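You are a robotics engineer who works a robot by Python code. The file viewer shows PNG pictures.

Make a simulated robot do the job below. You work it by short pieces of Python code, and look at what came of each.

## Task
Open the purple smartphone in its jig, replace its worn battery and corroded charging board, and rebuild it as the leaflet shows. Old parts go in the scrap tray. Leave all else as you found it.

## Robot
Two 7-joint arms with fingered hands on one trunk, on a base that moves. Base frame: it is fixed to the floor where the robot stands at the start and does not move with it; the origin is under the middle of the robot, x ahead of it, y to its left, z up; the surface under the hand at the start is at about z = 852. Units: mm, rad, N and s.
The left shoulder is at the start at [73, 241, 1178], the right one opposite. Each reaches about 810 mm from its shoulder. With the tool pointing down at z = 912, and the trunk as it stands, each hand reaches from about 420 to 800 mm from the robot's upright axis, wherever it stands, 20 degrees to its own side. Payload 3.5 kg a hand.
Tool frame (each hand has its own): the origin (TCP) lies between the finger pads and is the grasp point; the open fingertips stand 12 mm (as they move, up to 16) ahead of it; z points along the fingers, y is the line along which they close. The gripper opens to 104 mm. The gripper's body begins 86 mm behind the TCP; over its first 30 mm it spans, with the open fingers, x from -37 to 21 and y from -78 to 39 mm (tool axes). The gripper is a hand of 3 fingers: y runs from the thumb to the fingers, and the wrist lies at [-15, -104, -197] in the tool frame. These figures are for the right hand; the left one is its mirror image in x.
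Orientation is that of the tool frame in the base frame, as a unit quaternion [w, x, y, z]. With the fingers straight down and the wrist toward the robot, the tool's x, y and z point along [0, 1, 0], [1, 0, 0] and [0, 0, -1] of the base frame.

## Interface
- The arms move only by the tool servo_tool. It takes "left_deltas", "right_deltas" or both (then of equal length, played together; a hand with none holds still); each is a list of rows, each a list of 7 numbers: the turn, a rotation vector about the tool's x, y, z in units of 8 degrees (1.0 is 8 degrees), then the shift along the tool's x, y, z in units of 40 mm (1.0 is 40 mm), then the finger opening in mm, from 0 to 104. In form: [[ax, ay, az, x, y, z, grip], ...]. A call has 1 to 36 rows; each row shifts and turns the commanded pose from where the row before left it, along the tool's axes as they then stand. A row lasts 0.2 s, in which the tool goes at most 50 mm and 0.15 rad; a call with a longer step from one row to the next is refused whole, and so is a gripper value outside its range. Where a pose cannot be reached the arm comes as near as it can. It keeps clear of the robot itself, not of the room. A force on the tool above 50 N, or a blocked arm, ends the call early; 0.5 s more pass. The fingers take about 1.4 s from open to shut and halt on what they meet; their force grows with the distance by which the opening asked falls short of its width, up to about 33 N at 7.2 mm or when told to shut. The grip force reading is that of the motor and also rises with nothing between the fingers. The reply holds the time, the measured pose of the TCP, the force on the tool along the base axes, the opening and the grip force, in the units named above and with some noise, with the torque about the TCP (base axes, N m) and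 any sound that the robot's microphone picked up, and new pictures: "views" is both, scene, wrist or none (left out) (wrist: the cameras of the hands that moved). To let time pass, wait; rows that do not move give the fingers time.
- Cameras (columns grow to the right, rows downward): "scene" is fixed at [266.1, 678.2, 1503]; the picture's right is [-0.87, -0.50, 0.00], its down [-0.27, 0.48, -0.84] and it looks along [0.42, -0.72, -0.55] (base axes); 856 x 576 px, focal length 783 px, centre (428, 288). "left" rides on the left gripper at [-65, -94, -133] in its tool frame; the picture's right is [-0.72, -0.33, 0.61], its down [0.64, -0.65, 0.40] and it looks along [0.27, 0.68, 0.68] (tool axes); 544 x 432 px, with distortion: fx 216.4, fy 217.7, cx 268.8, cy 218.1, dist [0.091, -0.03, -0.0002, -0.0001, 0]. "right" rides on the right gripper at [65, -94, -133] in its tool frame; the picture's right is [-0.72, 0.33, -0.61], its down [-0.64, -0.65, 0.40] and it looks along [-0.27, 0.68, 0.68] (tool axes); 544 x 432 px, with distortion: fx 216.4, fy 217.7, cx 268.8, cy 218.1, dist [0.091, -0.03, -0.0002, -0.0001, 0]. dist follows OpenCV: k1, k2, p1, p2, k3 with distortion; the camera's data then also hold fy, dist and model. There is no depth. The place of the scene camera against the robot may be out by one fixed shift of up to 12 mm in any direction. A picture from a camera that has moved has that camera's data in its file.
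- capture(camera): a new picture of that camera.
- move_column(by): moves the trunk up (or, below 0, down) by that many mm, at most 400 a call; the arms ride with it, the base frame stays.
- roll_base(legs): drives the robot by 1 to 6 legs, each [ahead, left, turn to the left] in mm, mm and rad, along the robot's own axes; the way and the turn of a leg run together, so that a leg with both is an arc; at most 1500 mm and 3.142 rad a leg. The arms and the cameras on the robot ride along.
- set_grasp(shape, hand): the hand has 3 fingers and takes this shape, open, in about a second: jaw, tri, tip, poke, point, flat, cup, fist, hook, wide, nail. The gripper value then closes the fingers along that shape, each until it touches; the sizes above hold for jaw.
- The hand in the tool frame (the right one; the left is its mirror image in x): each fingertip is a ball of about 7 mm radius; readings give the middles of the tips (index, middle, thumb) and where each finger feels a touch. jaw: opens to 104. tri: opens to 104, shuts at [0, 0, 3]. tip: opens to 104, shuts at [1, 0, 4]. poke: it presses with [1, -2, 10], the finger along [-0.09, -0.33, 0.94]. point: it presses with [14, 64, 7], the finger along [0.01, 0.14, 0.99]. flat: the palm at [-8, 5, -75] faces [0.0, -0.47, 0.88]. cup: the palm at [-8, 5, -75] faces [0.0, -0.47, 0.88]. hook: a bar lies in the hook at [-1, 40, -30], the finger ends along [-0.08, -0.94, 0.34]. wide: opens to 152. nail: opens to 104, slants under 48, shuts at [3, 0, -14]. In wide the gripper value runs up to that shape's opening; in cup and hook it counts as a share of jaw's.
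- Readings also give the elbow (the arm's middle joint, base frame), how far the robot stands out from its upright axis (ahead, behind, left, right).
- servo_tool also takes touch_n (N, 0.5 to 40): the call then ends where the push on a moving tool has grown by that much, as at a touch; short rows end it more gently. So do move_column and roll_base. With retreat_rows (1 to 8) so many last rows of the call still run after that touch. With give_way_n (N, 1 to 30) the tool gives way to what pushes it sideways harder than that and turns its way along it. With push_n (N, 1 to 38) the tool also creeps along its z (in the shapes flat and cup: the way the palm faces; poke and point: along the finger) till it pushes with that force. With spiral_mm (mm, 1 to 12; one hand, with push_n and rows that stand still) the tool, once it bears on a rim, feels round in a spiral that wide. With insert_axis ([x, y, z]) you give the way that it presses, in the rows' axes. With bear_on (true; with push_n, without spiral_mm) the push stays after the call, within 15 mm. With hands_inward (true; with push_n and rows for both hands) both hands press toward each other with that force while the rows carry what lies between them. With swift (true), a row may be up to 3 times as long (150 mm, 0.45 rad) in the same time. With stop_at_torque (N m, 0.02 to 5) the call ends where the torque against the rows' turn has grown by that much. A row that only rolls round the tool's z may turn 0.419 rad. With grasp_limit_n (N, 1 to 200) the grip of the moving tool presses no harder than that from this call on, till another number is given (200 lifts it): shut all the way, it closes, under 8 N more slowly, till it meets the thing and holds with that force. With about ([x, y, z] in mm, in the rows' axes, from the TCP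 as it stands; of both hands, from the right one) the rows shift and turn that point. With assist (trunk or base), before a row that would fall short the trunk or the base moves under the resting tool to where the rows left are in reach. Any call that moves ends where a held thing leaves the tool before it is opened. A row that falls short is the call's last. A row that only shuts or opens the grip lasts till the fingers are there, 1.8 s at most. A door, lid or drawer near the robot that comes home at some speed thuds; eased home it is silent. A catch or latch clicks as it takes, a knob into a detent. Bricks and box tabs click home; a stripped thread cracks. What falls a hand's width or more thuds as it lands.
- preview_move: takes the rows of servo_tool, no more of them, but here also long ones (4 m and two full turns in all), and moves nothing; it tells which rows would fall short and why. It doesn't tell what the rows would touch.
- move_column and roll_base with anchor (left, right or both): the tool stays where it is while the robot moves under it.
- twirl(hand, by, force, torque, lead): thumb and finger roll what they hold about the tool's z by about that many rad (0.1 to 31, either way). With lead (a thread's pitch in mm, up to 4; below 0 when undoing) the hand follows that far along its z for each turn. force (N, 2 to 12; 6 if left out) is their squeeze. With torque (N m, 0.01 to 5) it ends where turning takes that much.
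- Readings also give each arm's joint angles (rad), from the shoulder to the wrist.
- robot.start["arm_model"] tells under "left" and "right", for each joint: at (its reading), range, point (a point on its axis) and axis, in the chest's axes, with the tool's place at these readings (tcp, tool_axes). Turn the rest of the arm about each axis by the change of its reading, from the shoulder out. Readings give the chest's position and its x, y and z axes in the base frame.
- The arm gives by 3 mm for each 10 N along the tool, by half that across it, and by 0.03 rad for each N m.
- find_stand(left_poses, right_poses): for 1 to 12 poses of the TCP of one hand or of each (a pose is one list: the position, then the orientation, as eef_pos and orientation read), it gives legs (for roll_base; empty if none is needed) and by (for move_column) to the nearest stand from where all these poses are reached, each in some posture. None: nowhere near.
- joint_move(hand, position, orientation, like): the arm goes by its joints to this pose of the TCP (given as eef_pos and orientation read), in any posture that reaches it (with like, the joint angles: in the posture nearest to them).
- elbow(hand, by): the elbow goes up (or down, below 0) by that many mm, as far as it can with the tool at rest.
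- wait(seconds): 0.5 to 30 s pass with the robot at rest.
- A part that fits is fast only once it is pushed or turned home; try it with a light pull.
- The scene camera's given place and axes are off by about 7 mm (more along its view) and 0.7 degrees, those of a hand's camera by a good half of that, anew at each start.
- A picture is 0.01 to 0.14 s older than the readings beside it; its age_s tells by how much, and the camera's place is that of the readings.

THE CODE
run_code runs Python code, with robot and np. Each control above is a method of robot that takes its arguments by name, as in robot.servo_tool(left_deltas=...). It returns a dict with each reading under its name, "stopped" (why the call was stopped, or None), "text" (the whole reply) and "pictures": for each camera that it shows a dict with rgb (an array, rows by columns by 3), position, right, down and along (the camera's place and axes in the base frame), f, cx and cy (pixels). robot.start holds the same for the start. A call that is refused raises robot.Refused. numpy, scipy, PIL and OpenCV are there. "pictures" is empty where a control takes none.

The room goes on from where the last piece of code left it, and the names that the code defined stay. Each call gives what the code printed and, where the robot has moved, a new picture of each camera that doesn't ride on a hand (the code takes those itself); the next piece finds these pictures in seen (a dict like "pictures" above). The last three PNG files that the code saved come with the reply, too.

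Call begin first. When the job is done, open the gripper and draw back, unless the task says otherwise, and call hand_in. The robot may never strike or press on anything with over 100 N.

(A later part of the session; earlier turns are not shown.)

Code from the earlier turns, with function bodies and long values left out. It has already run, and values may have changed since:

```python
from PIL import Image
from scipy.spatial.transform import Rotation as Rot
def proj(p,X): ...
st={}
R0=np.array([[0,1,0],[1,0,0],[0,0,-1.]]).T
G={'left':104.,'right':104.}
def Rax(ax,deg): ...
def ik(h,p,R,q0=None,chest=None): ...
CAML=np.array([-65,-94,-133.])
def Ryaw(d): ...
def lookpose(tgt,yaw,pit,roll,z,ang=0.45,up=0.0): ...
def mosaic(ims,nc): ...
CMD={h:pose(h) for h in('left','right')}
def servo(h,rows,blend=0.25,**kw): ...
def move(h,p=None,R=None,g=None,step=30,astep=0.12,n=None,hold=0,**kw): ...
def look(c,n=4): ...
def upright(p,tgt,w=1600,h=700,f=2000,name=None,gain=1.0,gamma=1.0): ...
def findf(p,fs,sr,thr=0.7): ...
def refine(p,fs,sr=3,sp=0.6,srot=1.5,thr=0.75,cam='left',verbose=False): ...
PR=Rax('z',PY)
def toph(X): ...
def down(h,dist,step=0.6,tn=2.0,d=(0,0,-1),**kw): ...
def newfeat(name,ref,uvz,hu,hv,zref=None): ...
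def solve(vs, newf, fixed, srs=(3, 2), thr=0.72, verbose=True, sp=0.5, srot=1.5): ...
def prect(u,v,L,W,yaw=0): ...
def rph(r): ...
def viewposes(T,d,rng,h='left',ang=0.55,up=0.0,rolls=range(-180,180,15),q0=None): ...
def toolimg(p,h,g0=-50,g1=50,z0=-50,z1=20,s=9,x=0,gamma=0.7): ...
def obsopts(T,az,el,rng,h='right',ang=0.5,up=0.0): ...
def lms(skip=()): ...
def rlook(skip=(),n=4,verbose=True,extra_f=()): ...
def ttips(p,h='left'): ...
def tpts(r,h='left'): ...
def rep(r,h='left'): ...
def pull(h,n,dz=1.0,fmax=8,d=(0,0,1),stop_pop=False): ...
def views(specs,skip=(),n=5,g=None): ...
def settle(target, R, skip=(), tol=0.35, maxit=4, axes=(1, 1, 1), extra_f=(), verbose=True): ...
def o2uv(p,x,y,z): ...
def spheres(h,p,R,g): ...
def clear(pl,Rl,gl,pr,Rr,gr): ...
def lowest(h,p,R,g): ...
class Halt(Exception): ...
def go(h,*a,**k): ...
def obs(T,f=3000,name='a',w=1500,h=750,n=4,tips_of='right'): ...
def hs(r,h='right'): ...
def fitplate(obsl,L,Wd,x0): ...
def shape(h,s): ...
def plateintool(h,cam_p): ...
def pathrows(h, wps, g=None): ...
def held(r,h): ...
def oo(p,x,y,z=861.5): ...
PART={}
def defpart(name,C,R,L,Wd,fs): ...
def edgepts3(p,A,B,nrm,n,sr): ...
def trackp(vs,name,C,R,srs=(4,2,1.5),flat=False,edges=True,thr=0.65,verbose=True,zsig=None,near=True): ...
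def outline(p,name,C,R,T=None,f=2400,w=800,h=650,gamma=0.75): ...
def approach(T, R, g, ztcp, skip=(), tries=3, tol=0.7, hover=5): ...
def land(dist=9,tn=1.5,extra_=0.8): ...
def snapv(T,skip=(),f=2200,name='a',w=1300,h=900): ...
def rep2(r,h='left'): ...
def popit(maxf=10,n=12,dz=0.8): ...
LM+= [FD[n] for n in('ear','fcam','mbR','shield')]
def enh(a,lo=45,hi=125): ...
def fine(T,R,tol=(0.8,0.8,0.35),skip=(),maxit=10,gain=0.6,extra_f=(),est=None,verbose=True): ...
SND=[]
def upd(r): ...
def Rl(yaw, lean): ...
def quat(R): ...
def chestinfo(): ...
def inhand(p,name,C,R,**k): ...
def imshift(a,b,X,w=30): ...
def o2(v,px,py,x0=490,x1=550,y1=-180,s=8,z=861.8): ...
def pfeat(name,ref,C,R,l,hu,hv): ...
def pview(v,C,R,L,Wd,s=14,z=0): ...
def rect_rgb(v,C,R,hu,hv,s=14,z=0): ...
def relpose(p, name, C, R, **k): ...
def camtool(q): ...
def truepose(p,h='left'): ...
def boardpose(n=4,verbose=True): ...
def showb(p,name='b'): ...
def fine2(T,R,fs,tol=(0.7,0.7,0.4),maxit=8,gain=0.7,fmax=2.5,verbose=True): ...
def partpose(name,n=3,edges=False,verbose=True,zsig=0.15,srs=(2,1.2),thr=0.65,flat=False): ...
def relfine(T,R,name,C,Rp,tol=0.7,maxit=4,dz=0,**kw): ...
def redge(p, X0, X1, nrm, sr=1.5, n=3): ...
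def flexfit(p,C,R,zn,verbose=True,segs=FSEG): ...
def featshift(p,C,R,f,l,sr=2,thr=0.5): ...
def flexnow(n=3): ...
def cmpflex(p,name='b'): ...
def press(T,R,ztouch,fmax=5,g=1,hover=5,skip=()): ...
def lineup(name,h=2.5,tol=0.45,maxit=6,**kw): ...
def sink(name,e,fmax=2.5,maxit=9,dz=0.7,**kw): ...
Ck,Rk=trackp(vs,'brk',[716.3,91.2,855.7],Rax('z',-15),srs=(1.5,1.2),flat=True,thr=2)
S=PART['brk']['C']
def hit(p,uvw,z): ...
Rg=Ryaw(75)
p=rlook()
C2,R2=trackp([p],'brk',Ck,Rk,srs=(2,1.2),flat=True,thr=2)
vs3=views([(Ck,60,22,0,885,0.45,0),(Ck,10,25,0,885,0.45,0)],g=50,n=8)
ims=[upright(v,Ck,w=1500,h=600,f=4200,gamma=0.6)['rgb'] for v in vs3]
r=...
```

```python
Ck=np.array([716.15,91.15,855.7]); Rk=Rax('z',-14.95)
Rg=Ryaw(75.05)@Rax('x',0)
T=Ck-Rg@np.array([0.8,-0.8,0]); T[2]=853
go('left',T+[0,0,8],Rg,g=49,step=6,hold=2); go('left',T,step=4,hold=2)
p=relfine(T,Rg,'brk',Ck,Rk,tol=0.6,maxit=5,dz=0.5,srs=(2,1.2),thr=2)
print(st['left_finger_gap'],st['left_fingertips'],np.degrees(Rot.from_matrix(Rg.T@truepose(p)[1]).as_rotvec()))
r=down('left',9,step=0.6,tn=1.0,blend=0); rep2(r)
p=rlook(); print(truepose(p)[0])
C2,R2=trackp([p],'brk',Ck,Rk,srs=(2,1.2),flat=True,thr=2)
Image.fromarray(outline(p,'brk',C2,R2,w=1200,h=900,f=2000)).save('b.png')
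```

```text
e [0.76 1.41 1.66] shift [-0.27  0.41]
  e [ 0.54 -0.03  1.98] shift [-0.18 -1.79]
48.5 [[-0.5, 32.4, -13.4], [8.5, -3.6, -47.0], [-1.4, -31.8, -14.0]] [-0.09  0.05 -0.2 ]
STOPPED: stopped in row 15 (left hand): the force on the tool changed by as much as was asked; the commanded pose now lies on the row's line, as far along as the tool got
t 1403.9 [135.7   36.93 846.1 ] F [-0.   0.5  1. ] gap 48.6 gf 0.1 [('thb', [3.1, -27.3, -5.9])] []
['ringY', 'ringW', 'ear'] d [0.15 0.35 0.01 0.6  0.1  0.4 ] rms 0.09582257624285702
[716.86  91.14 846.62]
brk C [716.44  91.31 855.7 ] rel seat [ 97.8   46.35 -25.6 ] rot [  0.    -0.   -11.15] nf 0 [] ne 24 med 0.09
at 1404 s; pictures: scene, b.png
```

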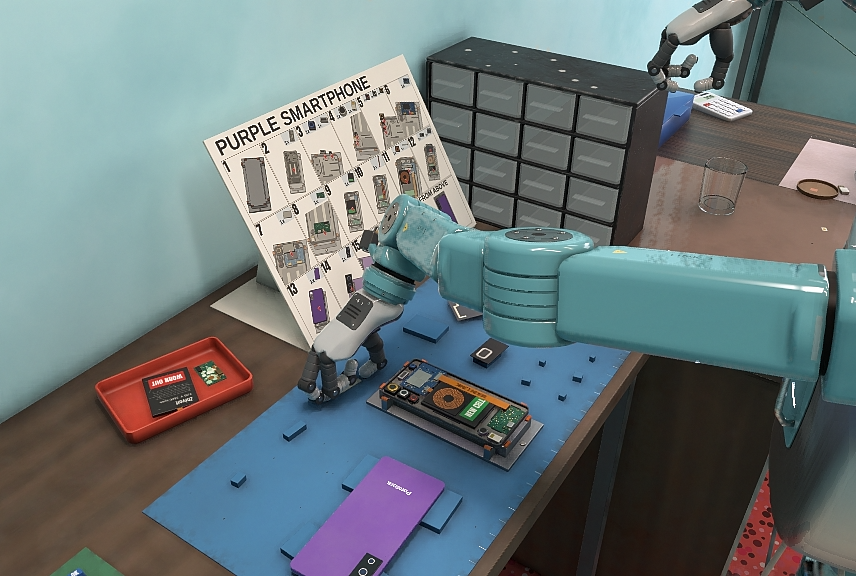

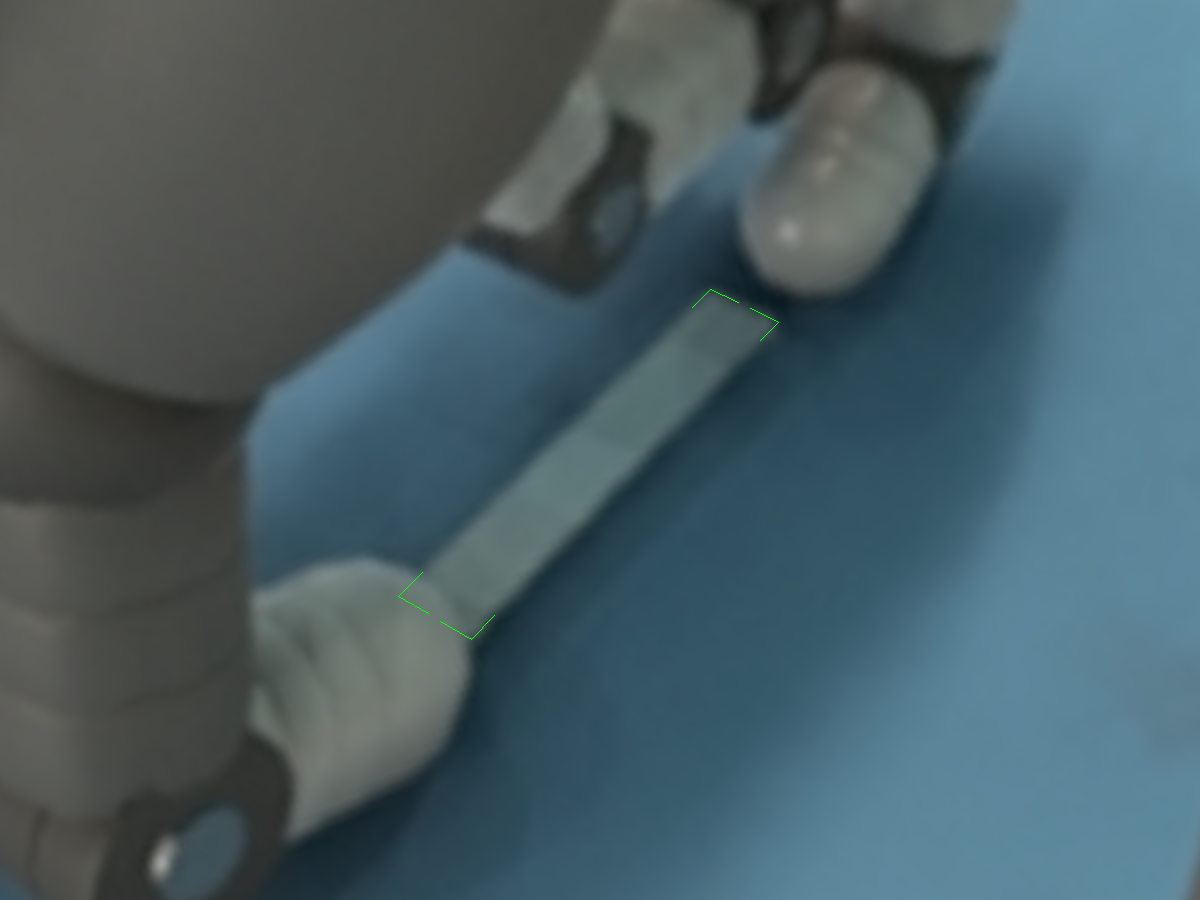

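```python
r=move('left',g=30,hold=3,blend=0,grasp_limit_n=4); rep2(r); print(r['left_fingertips'])
p=rlook(); print(truepose(p)[0])
C2,R2=trackp([p],'brk',Ck,Rk,srs=(2,1.2),flat=True,thr=2)
Image.fromarray(outline(p,'brk',C2,R2,w=1200,h=900,f=2000)).save('b.png')
```

```text
t 1405.5 [135.7   36.93 845.9 ] F [ 0.  -0.1  0.4] gap 39.3 gf 3.7 [('idx', [2.7, 21.6, -7.8]), ('thb', [2.1, -21.8, -6.9])] []
[[-1.2, 26.1, -13.3], [9.0, -4.4, -54.1], [-1.2, -27.6, -14.4]]
['ringY', 'ringW', 'ear'] d [0.13 0.31 0.01 0.51 0.09 0.33] rms 0.08054435236201374
[716.9   91.15 846.5 ]
brk C [716.02  91.6  855.7 ] rel seat [ 97.37  46.62 -25.6 ] rot [  0.     0.   -11.45] nf 0 [] ne 20 med 0.07
at 1406 s; pictures: scene, b.png
```

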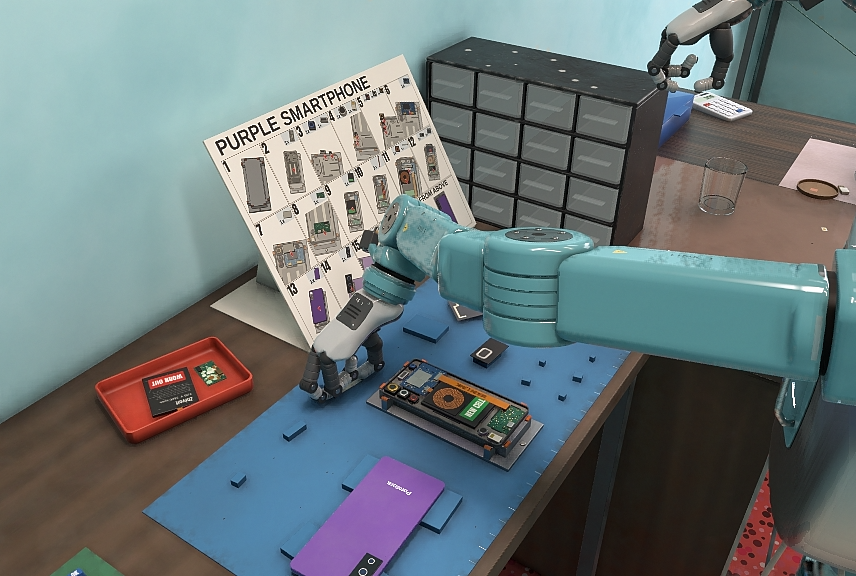

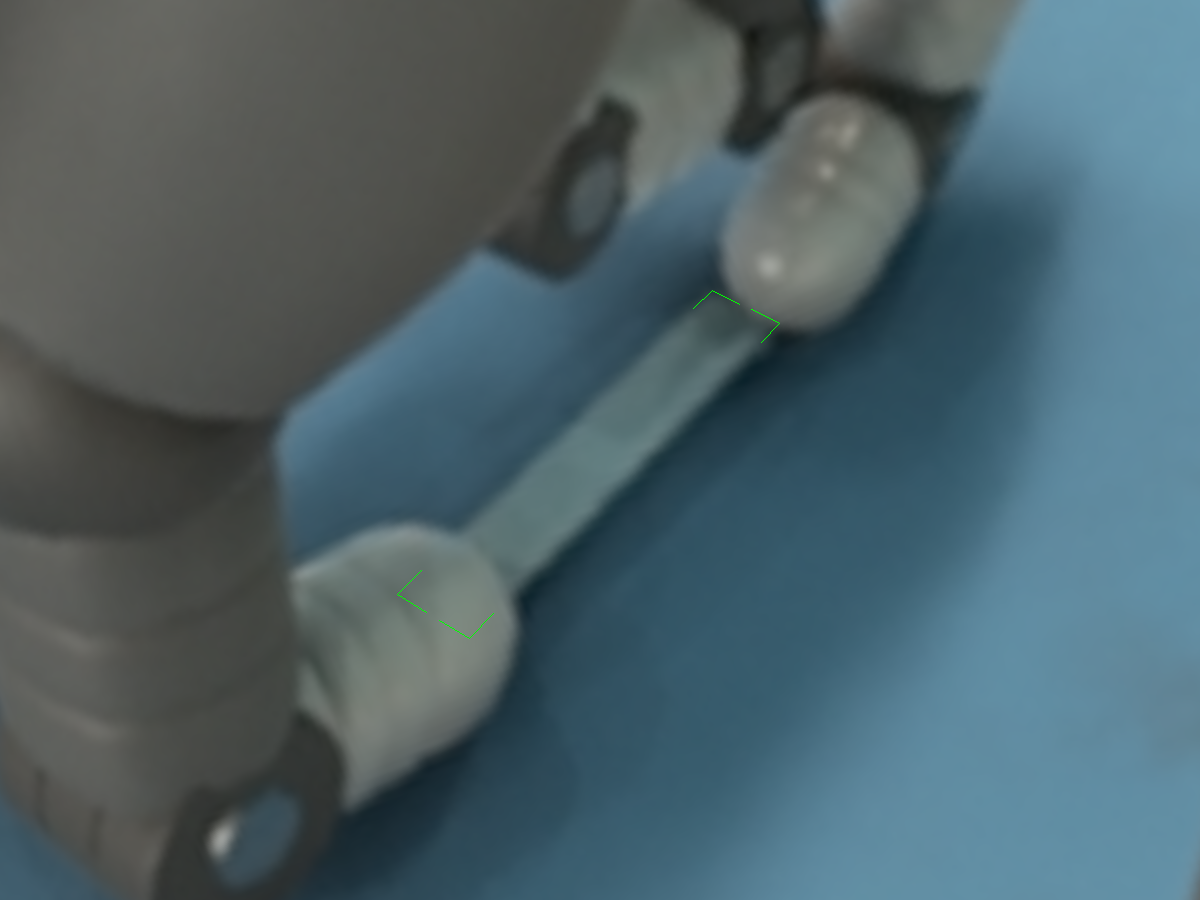

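```python
pt,Rt=truepose(p); CH,RH=Rt.T@(C2-pt),Rt.T@R2; print(CH, Rot.from_matrix(Rt@RH).as_euler('xyz',degrees=True)); p_before=p; Cb=C2.copy()
r=move('left',CMD['left'][0]+[0,0,5],step=1.5,hold=2,blend=0); rep2(r)
r=move('left',CMD['left'][0]+[0,0,15],step=4,hold=2,blend=0); rep2(r)
p=rlook(); pt,Rt=truepose(p); print(pt)
C2,R2=trackp([p],'brk',pt+Rt@CH,Rt@RH,srs=(2,1.2),flat=True,thr=2); print(Rt.T@(C2-pt))
Image.fromarray(outline(p,'brk',pt+Rt@CH,Rt@RH,w=1200,h=900,f=2000)).save('b.png')
```

```text
[ 0.98  0.24 -9.2 ] [  0.     0.   -15.15]
t 1406.8 [135.45  37.72 851.1 ] F [-0.3 -0.  -0.2] gap 39.3 gf 4.0 [('idx', [3.2, 21.7, -8.1]), ('thb', [2.0, -21.9, -6.4])] []
t 1408.1 [135.1  36.9 867.8] F [-0.3 -0.  -0.1] gap 39.3 gf 4.0 [('idx', [3.4, 22.1, -7.9]), ('thb', [2.7, -21.6, -6.4])] []
['ringW', 'ear'] d [-0.34 -0.41  0.38 -0.35  0.39  0.02] rms 0.1018227697598712
[717.01  91.44 867.25]
brk C [716.2   91.69 876.45] rel seat [97.54 46.72 -4.85] rot [ -0.05  -0.   -11.56] nf 0 [] ne 21 med 0.17
[ 0.86  0.06 -9.2 ]
at 1408 s; pictures: scene, b.png
```

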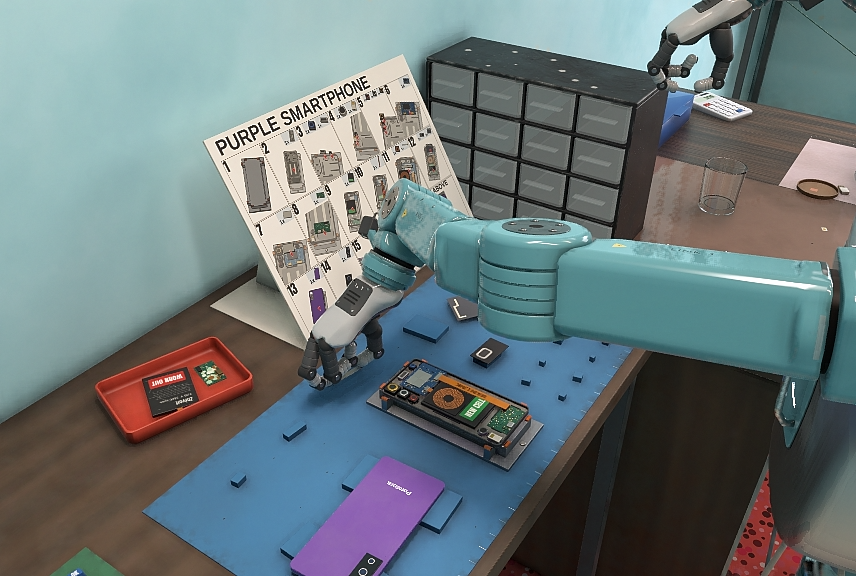

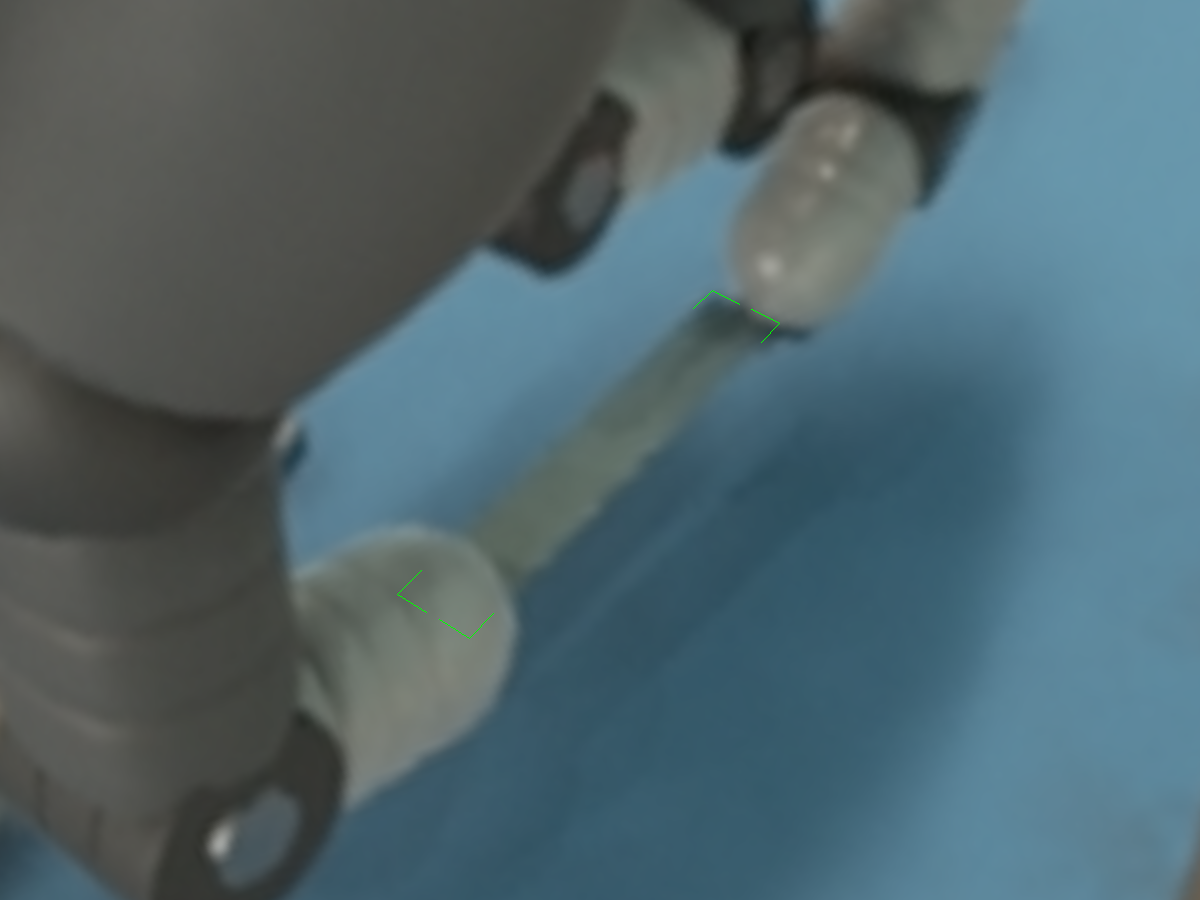

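```python
Sb=PART['brk']; Rs=Sb['R']@RH.T; Ts=Sb['C']-Rs@CH; print(Ts, np.degrees(Rot.from_matrix(Rs@R0.T).as_rotvec()))
p0=CMD['left'][0]
rows=pathrows('left',[([p0[0],p0[1],895],None,5),([Ts[0],Ts[1],895],Rs,14),(Ts+[0,0,8],Rs,6)])
r=servo('left',rows+[[0]*6+[G['left']]]*2); rep2(r)
p=rlook(); pt,Rt=truepose(p); print('rigid',PR.T@(pt+Rt@CH-Sb['C']),Rot.from_matrix(Sb['R'].T@Rt@RH).as_euler('xyz',degrees=True))
Image.fromarray(outline(p,'brk',pt+Rt@CH,Rt@RH,w=1400,h=1000,f=1800)).save('b.png')
```

```text
[616.8  51.1 872.1] [ 0.17 -0.08 86.61]
t 1413.6 [ 37.33 -10.11 879.1 ] F [0.4 0.3 0. ] gap 39.3 gf 4.2 [('idx', [3.0, 22.2, -7.3]), ('thb', [3.1, -21.6, -6.6])] []
['ringY', 'ringW', 'clipLF', 'clipRF', 'ear', 'mbR', 'shield'] d [-0.63  0.36  0.2  -0.17 -0.71 -2.67] rms 0.5994385078610284
rigid [-1.53 -0.55  7.88] [ 0.16  0.09 -0.24]
at 1414 s; pictures: scene, b.png
```

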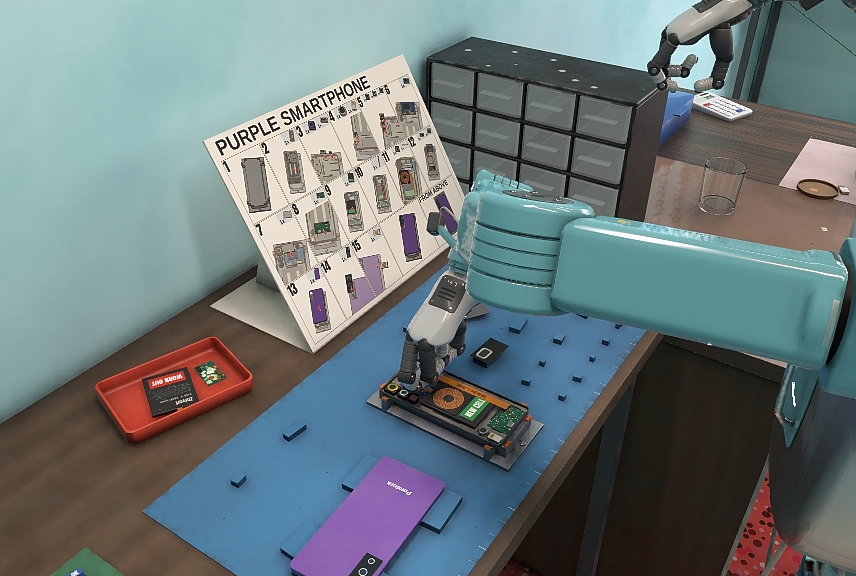

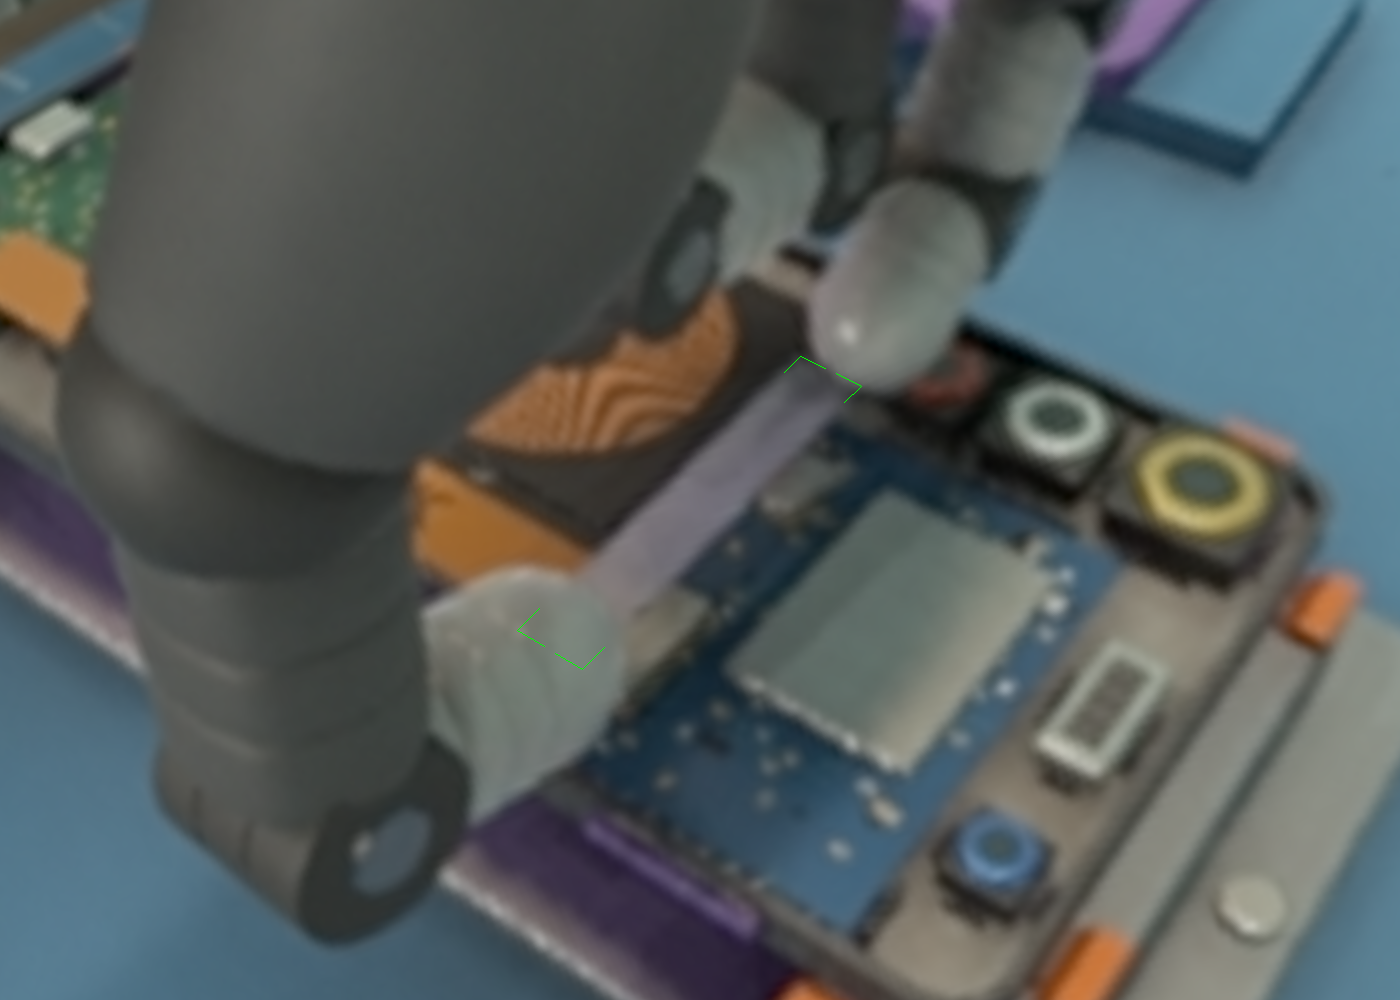

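```python
def lmres(p,fs):
    for f,uv,c in findf(p,fs,3,0.7): print(' ',f['name'],toph(f['X']),(proj(p,f['X'])-uv).round(2),round(c,2))
p0_=look('left',4)
lmres(p,lms())
names=[f['name'] for f in LM]; print(names)
good=[f for f in LM if f['name'] in('ringY','ringW','ear','mbR','shield','fcam')]
p=refine(p0_,good,sr=3,verbose=True); lmres(p,lms())
pt,Rt=truepose(p); print('rigid',PR.T@(pt+Rt@CH-Sb['C']),Rot.from_matrix(Sb['R'].T@Rt@RH).as_euler('xyz',degrees=True))
```

```text
ringY [ 69.97  26.42 881.43] [ 0.16 -0.16] 0.9
  ringW [ 53.72  26.51 880.95] [ 0.02 -0.09] 0.89
  clipLF [ 70.55  41.46 875.24] [0.34 0.72] 0.8
  clipRF [ 70.58 -41.17 875.74] [-1.33  1.46] 0.79
  ear [ 74.44  -2.04 878.76] [ 0.01 -0.38] 0.81
  mbR [ 54.21 -27.3  878.57] [0.27 0.08] 0.85
  shield [ 54.03  -6.06 880.  ] [-0.25 -0.6 ] 0.81
['ringY', 'ringW', 'ringR', 'motor', 'mic', 'clipLF', 'clipRF', '13', '14', 'p13', 'p14', 'p7', 'p8', 'ear', 'fcam', 'mbR', 'shield']
['ringY', 'ringW', 'ear', 'mbR', 'shield'] d [-0.48  0.14 -0.12  0.19  0.25 -0.33] rms 0.20906815530275202
  ringY [ 69.97  26.42 881.43] [0.19 0.06] 0.9
  ringW [ 53.72  26.51 880.95] [0.04 0.1 ] 0.89
  clipLF [ 70.55  41.46 875.24] [0.47 0.9 ] 0.8
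  clipRF [ 70.58 -41.17 875.74] [-1.57  1.73] 0.79
  ear [ 74.44  -2.04 878.76] [-0.06 -0.12] 0.82
  mbR [ 54.21 -27.3  878.57] [0.11 0.3 ] 0.85
  shield [ 54.03  -6.06 880.  ] [-0.33 -0.42] 0.81
rigid [-1.3  -0.7   8.13] [ 0.21  0.04 -0.11]
at 1414 s; pictures: none, as the robot has not moved
```

```python
def rigid(name,fs,n=3,verbose=True):
    p=refine(look('left',n),fs,sr=3); pt,Rt=truepose(p); S_=PART[name]
    e=PR.T@(pt+Rt@CH-S_['C']); rot=Rot.from_matrix(S_['R'].T@Rt@RH).as_euler('xyz',degrees=True)
    if verbose: print('  rigid',e,rot.round(1),'lm' if 'd' in p else '--')
    return p,e
def rline(name,fs,h,tol=0.4,maxit=7):
    for k in range(maxit):
        p,e=rigid(name,fs); err=np.array([0,0,h])-e
        if np.abs(err[:2]).max()<tol and abs(err[2])<0.8: break
        r=go('left',CMD['left'][0]+PR@(err*0.7),hold=2,blend=0)
        if np.linalg.norm(r['left_mean force'])>1.5: rep2(r)
    return p,e
p,e=rline('brk',good,3.8)
n0=len(SND)
for k in range(8):
    err=-e.copy(); err[2]=0
    r=move('left',CMD['left'][0]+PR@(err*0.5)+[0,0,-0.7],hold=2,blend=0); rep2(r)
    p,e=rigid('brk',good,2)
    if r['stopped'] or len(SND)>n0 or r['left_mean force'][2]>1.5: break
pt,Rt=truepose(p)
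Image.fromarray(outline(p,'brk',Sb['C'],Sb['R'],w=1400,h=1000,f=2400)).save('b.png')
```

```text
rigid [-1.3  -0.7   8.12] [ 0.2  0.  -0.1] lm
  rigid [-0.38 -0.68  5.61] [ 0.1  0.  -0.2] lm
  rigid [ 0.07 -0.51  2.86] [ 0.   0.  -0.2] lm
  rigid [-0.53  0.41  3.73] [ 0.2 -0.1 -0.2] lm
  rigid [ 0.98 -0.32  5.38] [ 0.1 -0.  -0.2] lm
  rigid [0.76 0.28 3.49] [ 0.  -0.  -0.1] lm
  rigid [-0.64  0.5   3.47] [ 0.1  0.1 -0.2] lm
t 1419.2 [ 38.14 -10.16 875.1 ] F [-0.1  0.1 -0.2] gap 39.3 gf 4.4 [('idx', [3.5, 22.2, -7.7]), ('thb', [2.3, -21.8, -7.3])] []
  rigid [-0.66  0.37  3.44] [ 0.1  0.1 -0.2] lm
t 1419.9 [ 37.38  -9.41 875.1 ] F [-0.5  0.2 -0.1] gap 39.3 gf 3.8 [('idx', [3.0, 22.0, -8.0]), ('thb', [1.7, -22.3, -7.0])] []
  rigid [-0.52  0.38  2.64] [ 0.1  0.1 -0.2] lm
t 1420.6 [ 38.14 -10.26 874.4 ] F [-0.3 -0.1 -0.2] gap 39.3 gf 4.0 [('idx', [2.6, 21.8, -8.0]), ('thb', [1.0, -22.5, -7.6])] []
  rigid [-0.04 -0.85  1.65] [ 0.1  0.  -0.2] lm
t 1421.3 [ 36.86 -10.54 872.3 ] F [ 0.2 -0.2  0.4] gap 39.3 gf 3.8 [('idx', [2.6, 22.6, -8.1]), ('thb', [1.8, -22.2, -7.2])] []
  rigid [-0.39 -0.41  1.15] [ 0.1  0.1 -0.2] lm
t 1422.0 [ 37.53  -8.6  872.4 ] F [0.4 0.1 0. ] gap 39.3 gf 3.7 [('idx', [2.7, 21.5, -8.0]), ('thb', [1.9, -22.9, -6.5])] []
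  rigid [0.22 0.77 0.51] [ 0.1  0.1 -0.2] lm
t 1422.7 [ 37.53  -8.6  872.4 ] F [-0.2  0.1 -0.1] gap 39.3 gf 3.9 [('idx', [3.8, 21.2, -7.6]), ('thb', [2.3, -21.4, -7.8])] []
  rigid [0.17 0.83 0.48] [ 0.1  0.1 -0.2] lm
t 1423.4 [ 37.68 -10.89 870.6 ] F [0.1 0.8 0.8] gap 39.8 gf 3.9 [('idx', [2.6, 21.6, -7.6]), ('thb', [1.4, -22.3, -6.8])] []
  rigid [ 0.71 -0.07 -0.35] [ 0.2 -0.  -0.3] lm
   >> 1424.1 heard: snap
t 1424.1 [ 37.25 -10.42 871.9 ] F [1.9 1.7 2. ] gap 38.5 gf 4.0 [('idx', [2.4, 22.6, -8.0]), ('thb', [2.0, -21.7, -7.1])] ['heard: snap']
  rigid [ 0.1  -0.13 -0.44] [ 0.1  0.1 -0.2] lm
at 1424 s; pictures: scene, b.png
```

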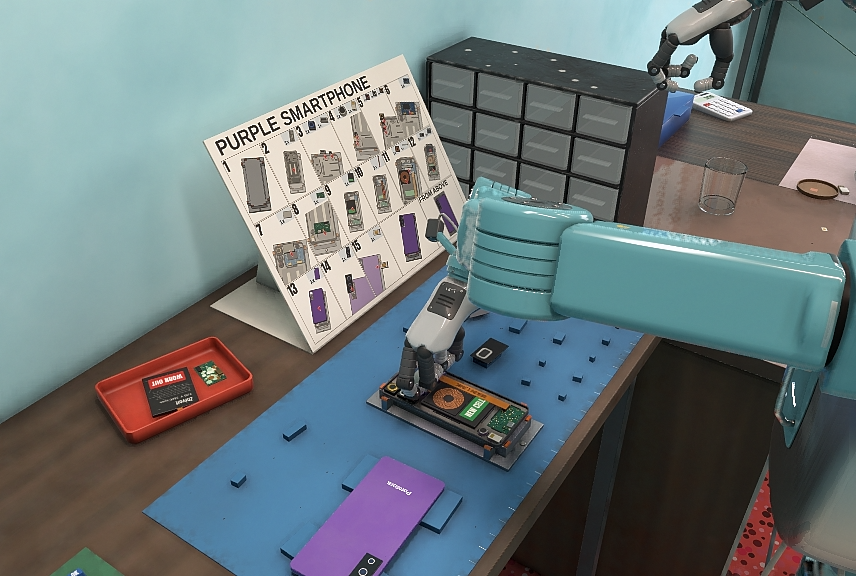

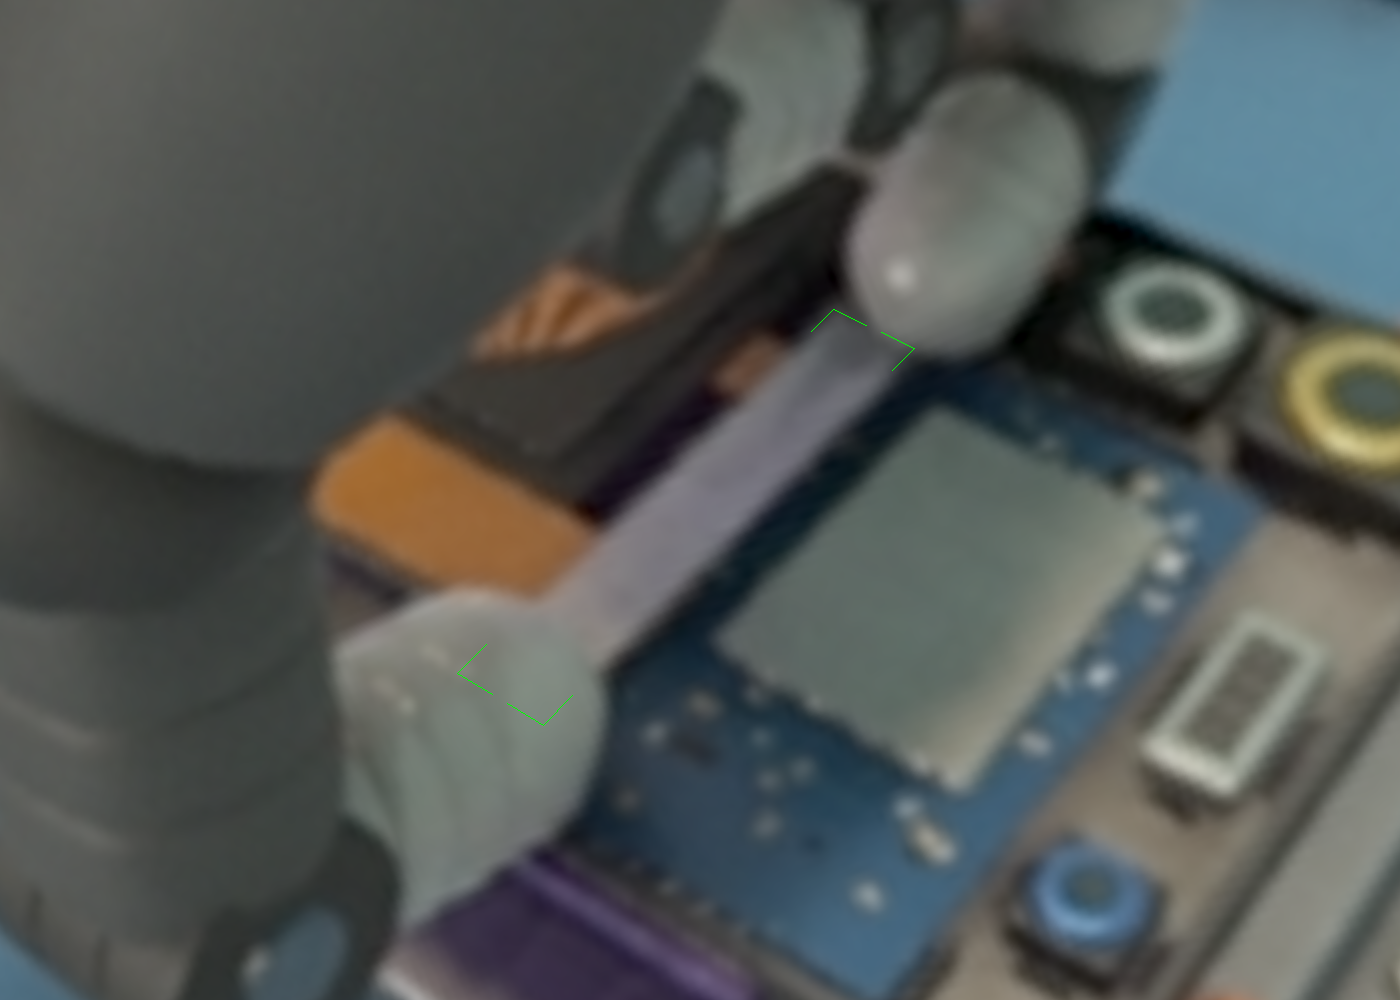

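```python
r=move('left',g=45.5,hold=3,blend=0); rep2(r)
r=move('left',CMD['left'][0]+[0,0,5],step=1.2,hold=2,blend=0); rep2(r)
r=move('left',CMD['left'][0]+[0,0,30],step=8,hold=1); rep2(r)
vs=views([(S,40,0,0,915,0.45,0),(S,-10,0,0,915,0.45,0)],skip=())
C2,R2=trackp(vs,'brk',Sb['C'],Sb['R'],srs=(1.5,1.2),thr=2,near=False)
for nm in('coil','flex'): trackp(vs,nm,PART[nm]['C'],PART[nm]['R'],srs=(1.5,1.2),flat=True,edges=False)
Image.fromarray(mosaic([outline(v,'brk',Sb['C'],Sb['R'],w=900,h=700,f=2400) for v in vs],2)).save('b.png'); print(SND[-3:])
```

```text
t 1425.7 [ 37.2  -11.12 871.5 ] F [0.4 0.8 2.2] gap 44.9 gf 0.1 [('idx', [-1.6, 34.0, -7.9]), ('thb', [3.2, -25.3, -6.8])] []
t 1427.2 [ 38.8  -11.12 874.8 ] F [ 0.3  0.1 -0. ] gap 44.9 gf 0.1 [] []
t 1428.4 [ 38.89 -10.91 905.7 ] F [0.4 0.2 0.1] gap 44.9 gf 0.1 [] []
brk C [615.91  51.3  881.25] rel seat [ 0.07 -0.06 -0.05] rot [ 0.21 -0.37 -0.06] nf 0 [] ne 29 med 0.15
coil C [584.78  70.04 881.2 ] rel seat [ 0.1  -0.02  0.  ] rot [ 0.  0. -0.] nf 2 [0.98 0.99] ne 0 med 0.07
flex C [565.84  43.13 880.7 ] rel seat [-0.03 -0.03 -0.  ] rot [-0.  -0.   0.3] nf 4 [0.97 0.94 0.96 0.94] ne 0 med 0.24
[(1287.8, 'heard: snap'), (1322.4, 'heard: snap'), (1424.1, 'heard: snap')]
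at 1434 s; pictures: scene, b.png
```

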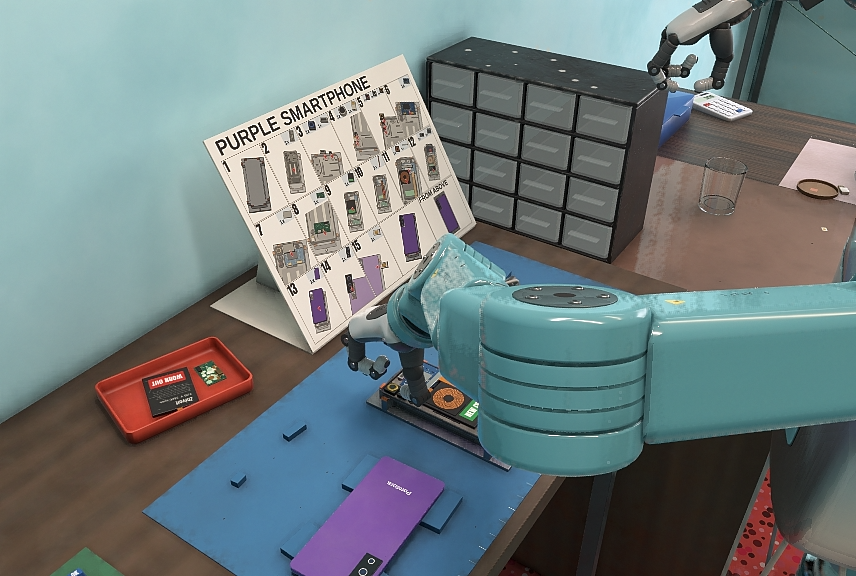

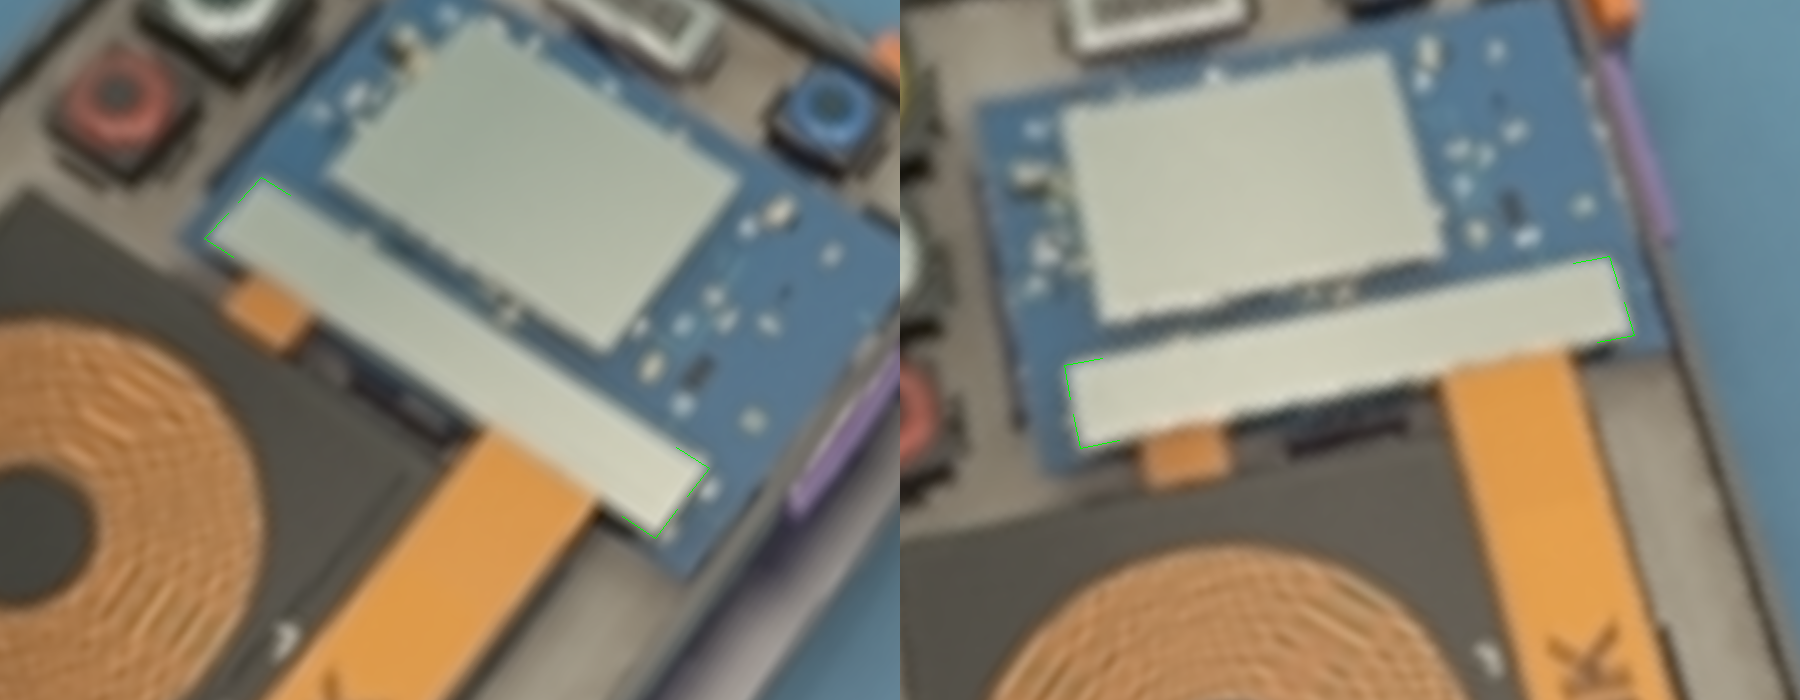

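```python
Ss=PART['spk']; Cs=np.array([590.8,-54.1,866.0]); Rs_=Rax('z',-7.2)
vseat=views([(Ss['C'],-10,0,0,915,0.45,0)],g=40)
vs=views([(Cs,-10,0,0,910,0.45,0),(Cs,-60,0,0,910,0.45,0)],g=40)
print(['d' in v for v in vs])
C2,R2=trackp(vs,'spk',Cs,Rs_,srs=(2.5,1.5),near=False)
ims=[outline(v,'spk',C2,R2,w=900,h=700,f=2200) for v in vs]+[outline(vseat[0],'spk',Ss['C'],Ss['R'],w=900,h=700,f=1800)]
f0=Ss['fs'][0][0]; ims.append(outline(f0['refp'],'spk',Ss['C'],Ss['R'],w=900,h=700,f=1800))
Image.fromarray(mosaic(ims,2)).save('b.png')
```

```text
[True, True]
spk C [591.23 -53.64 866.29] rel seat [  83.21 -107.02  -16.04] rot [-0.29  1.15 -4.06] nf 2 [0.97 0.97] ne 40 med 0.21
at 1442 s; pictures: scene, b.png
```

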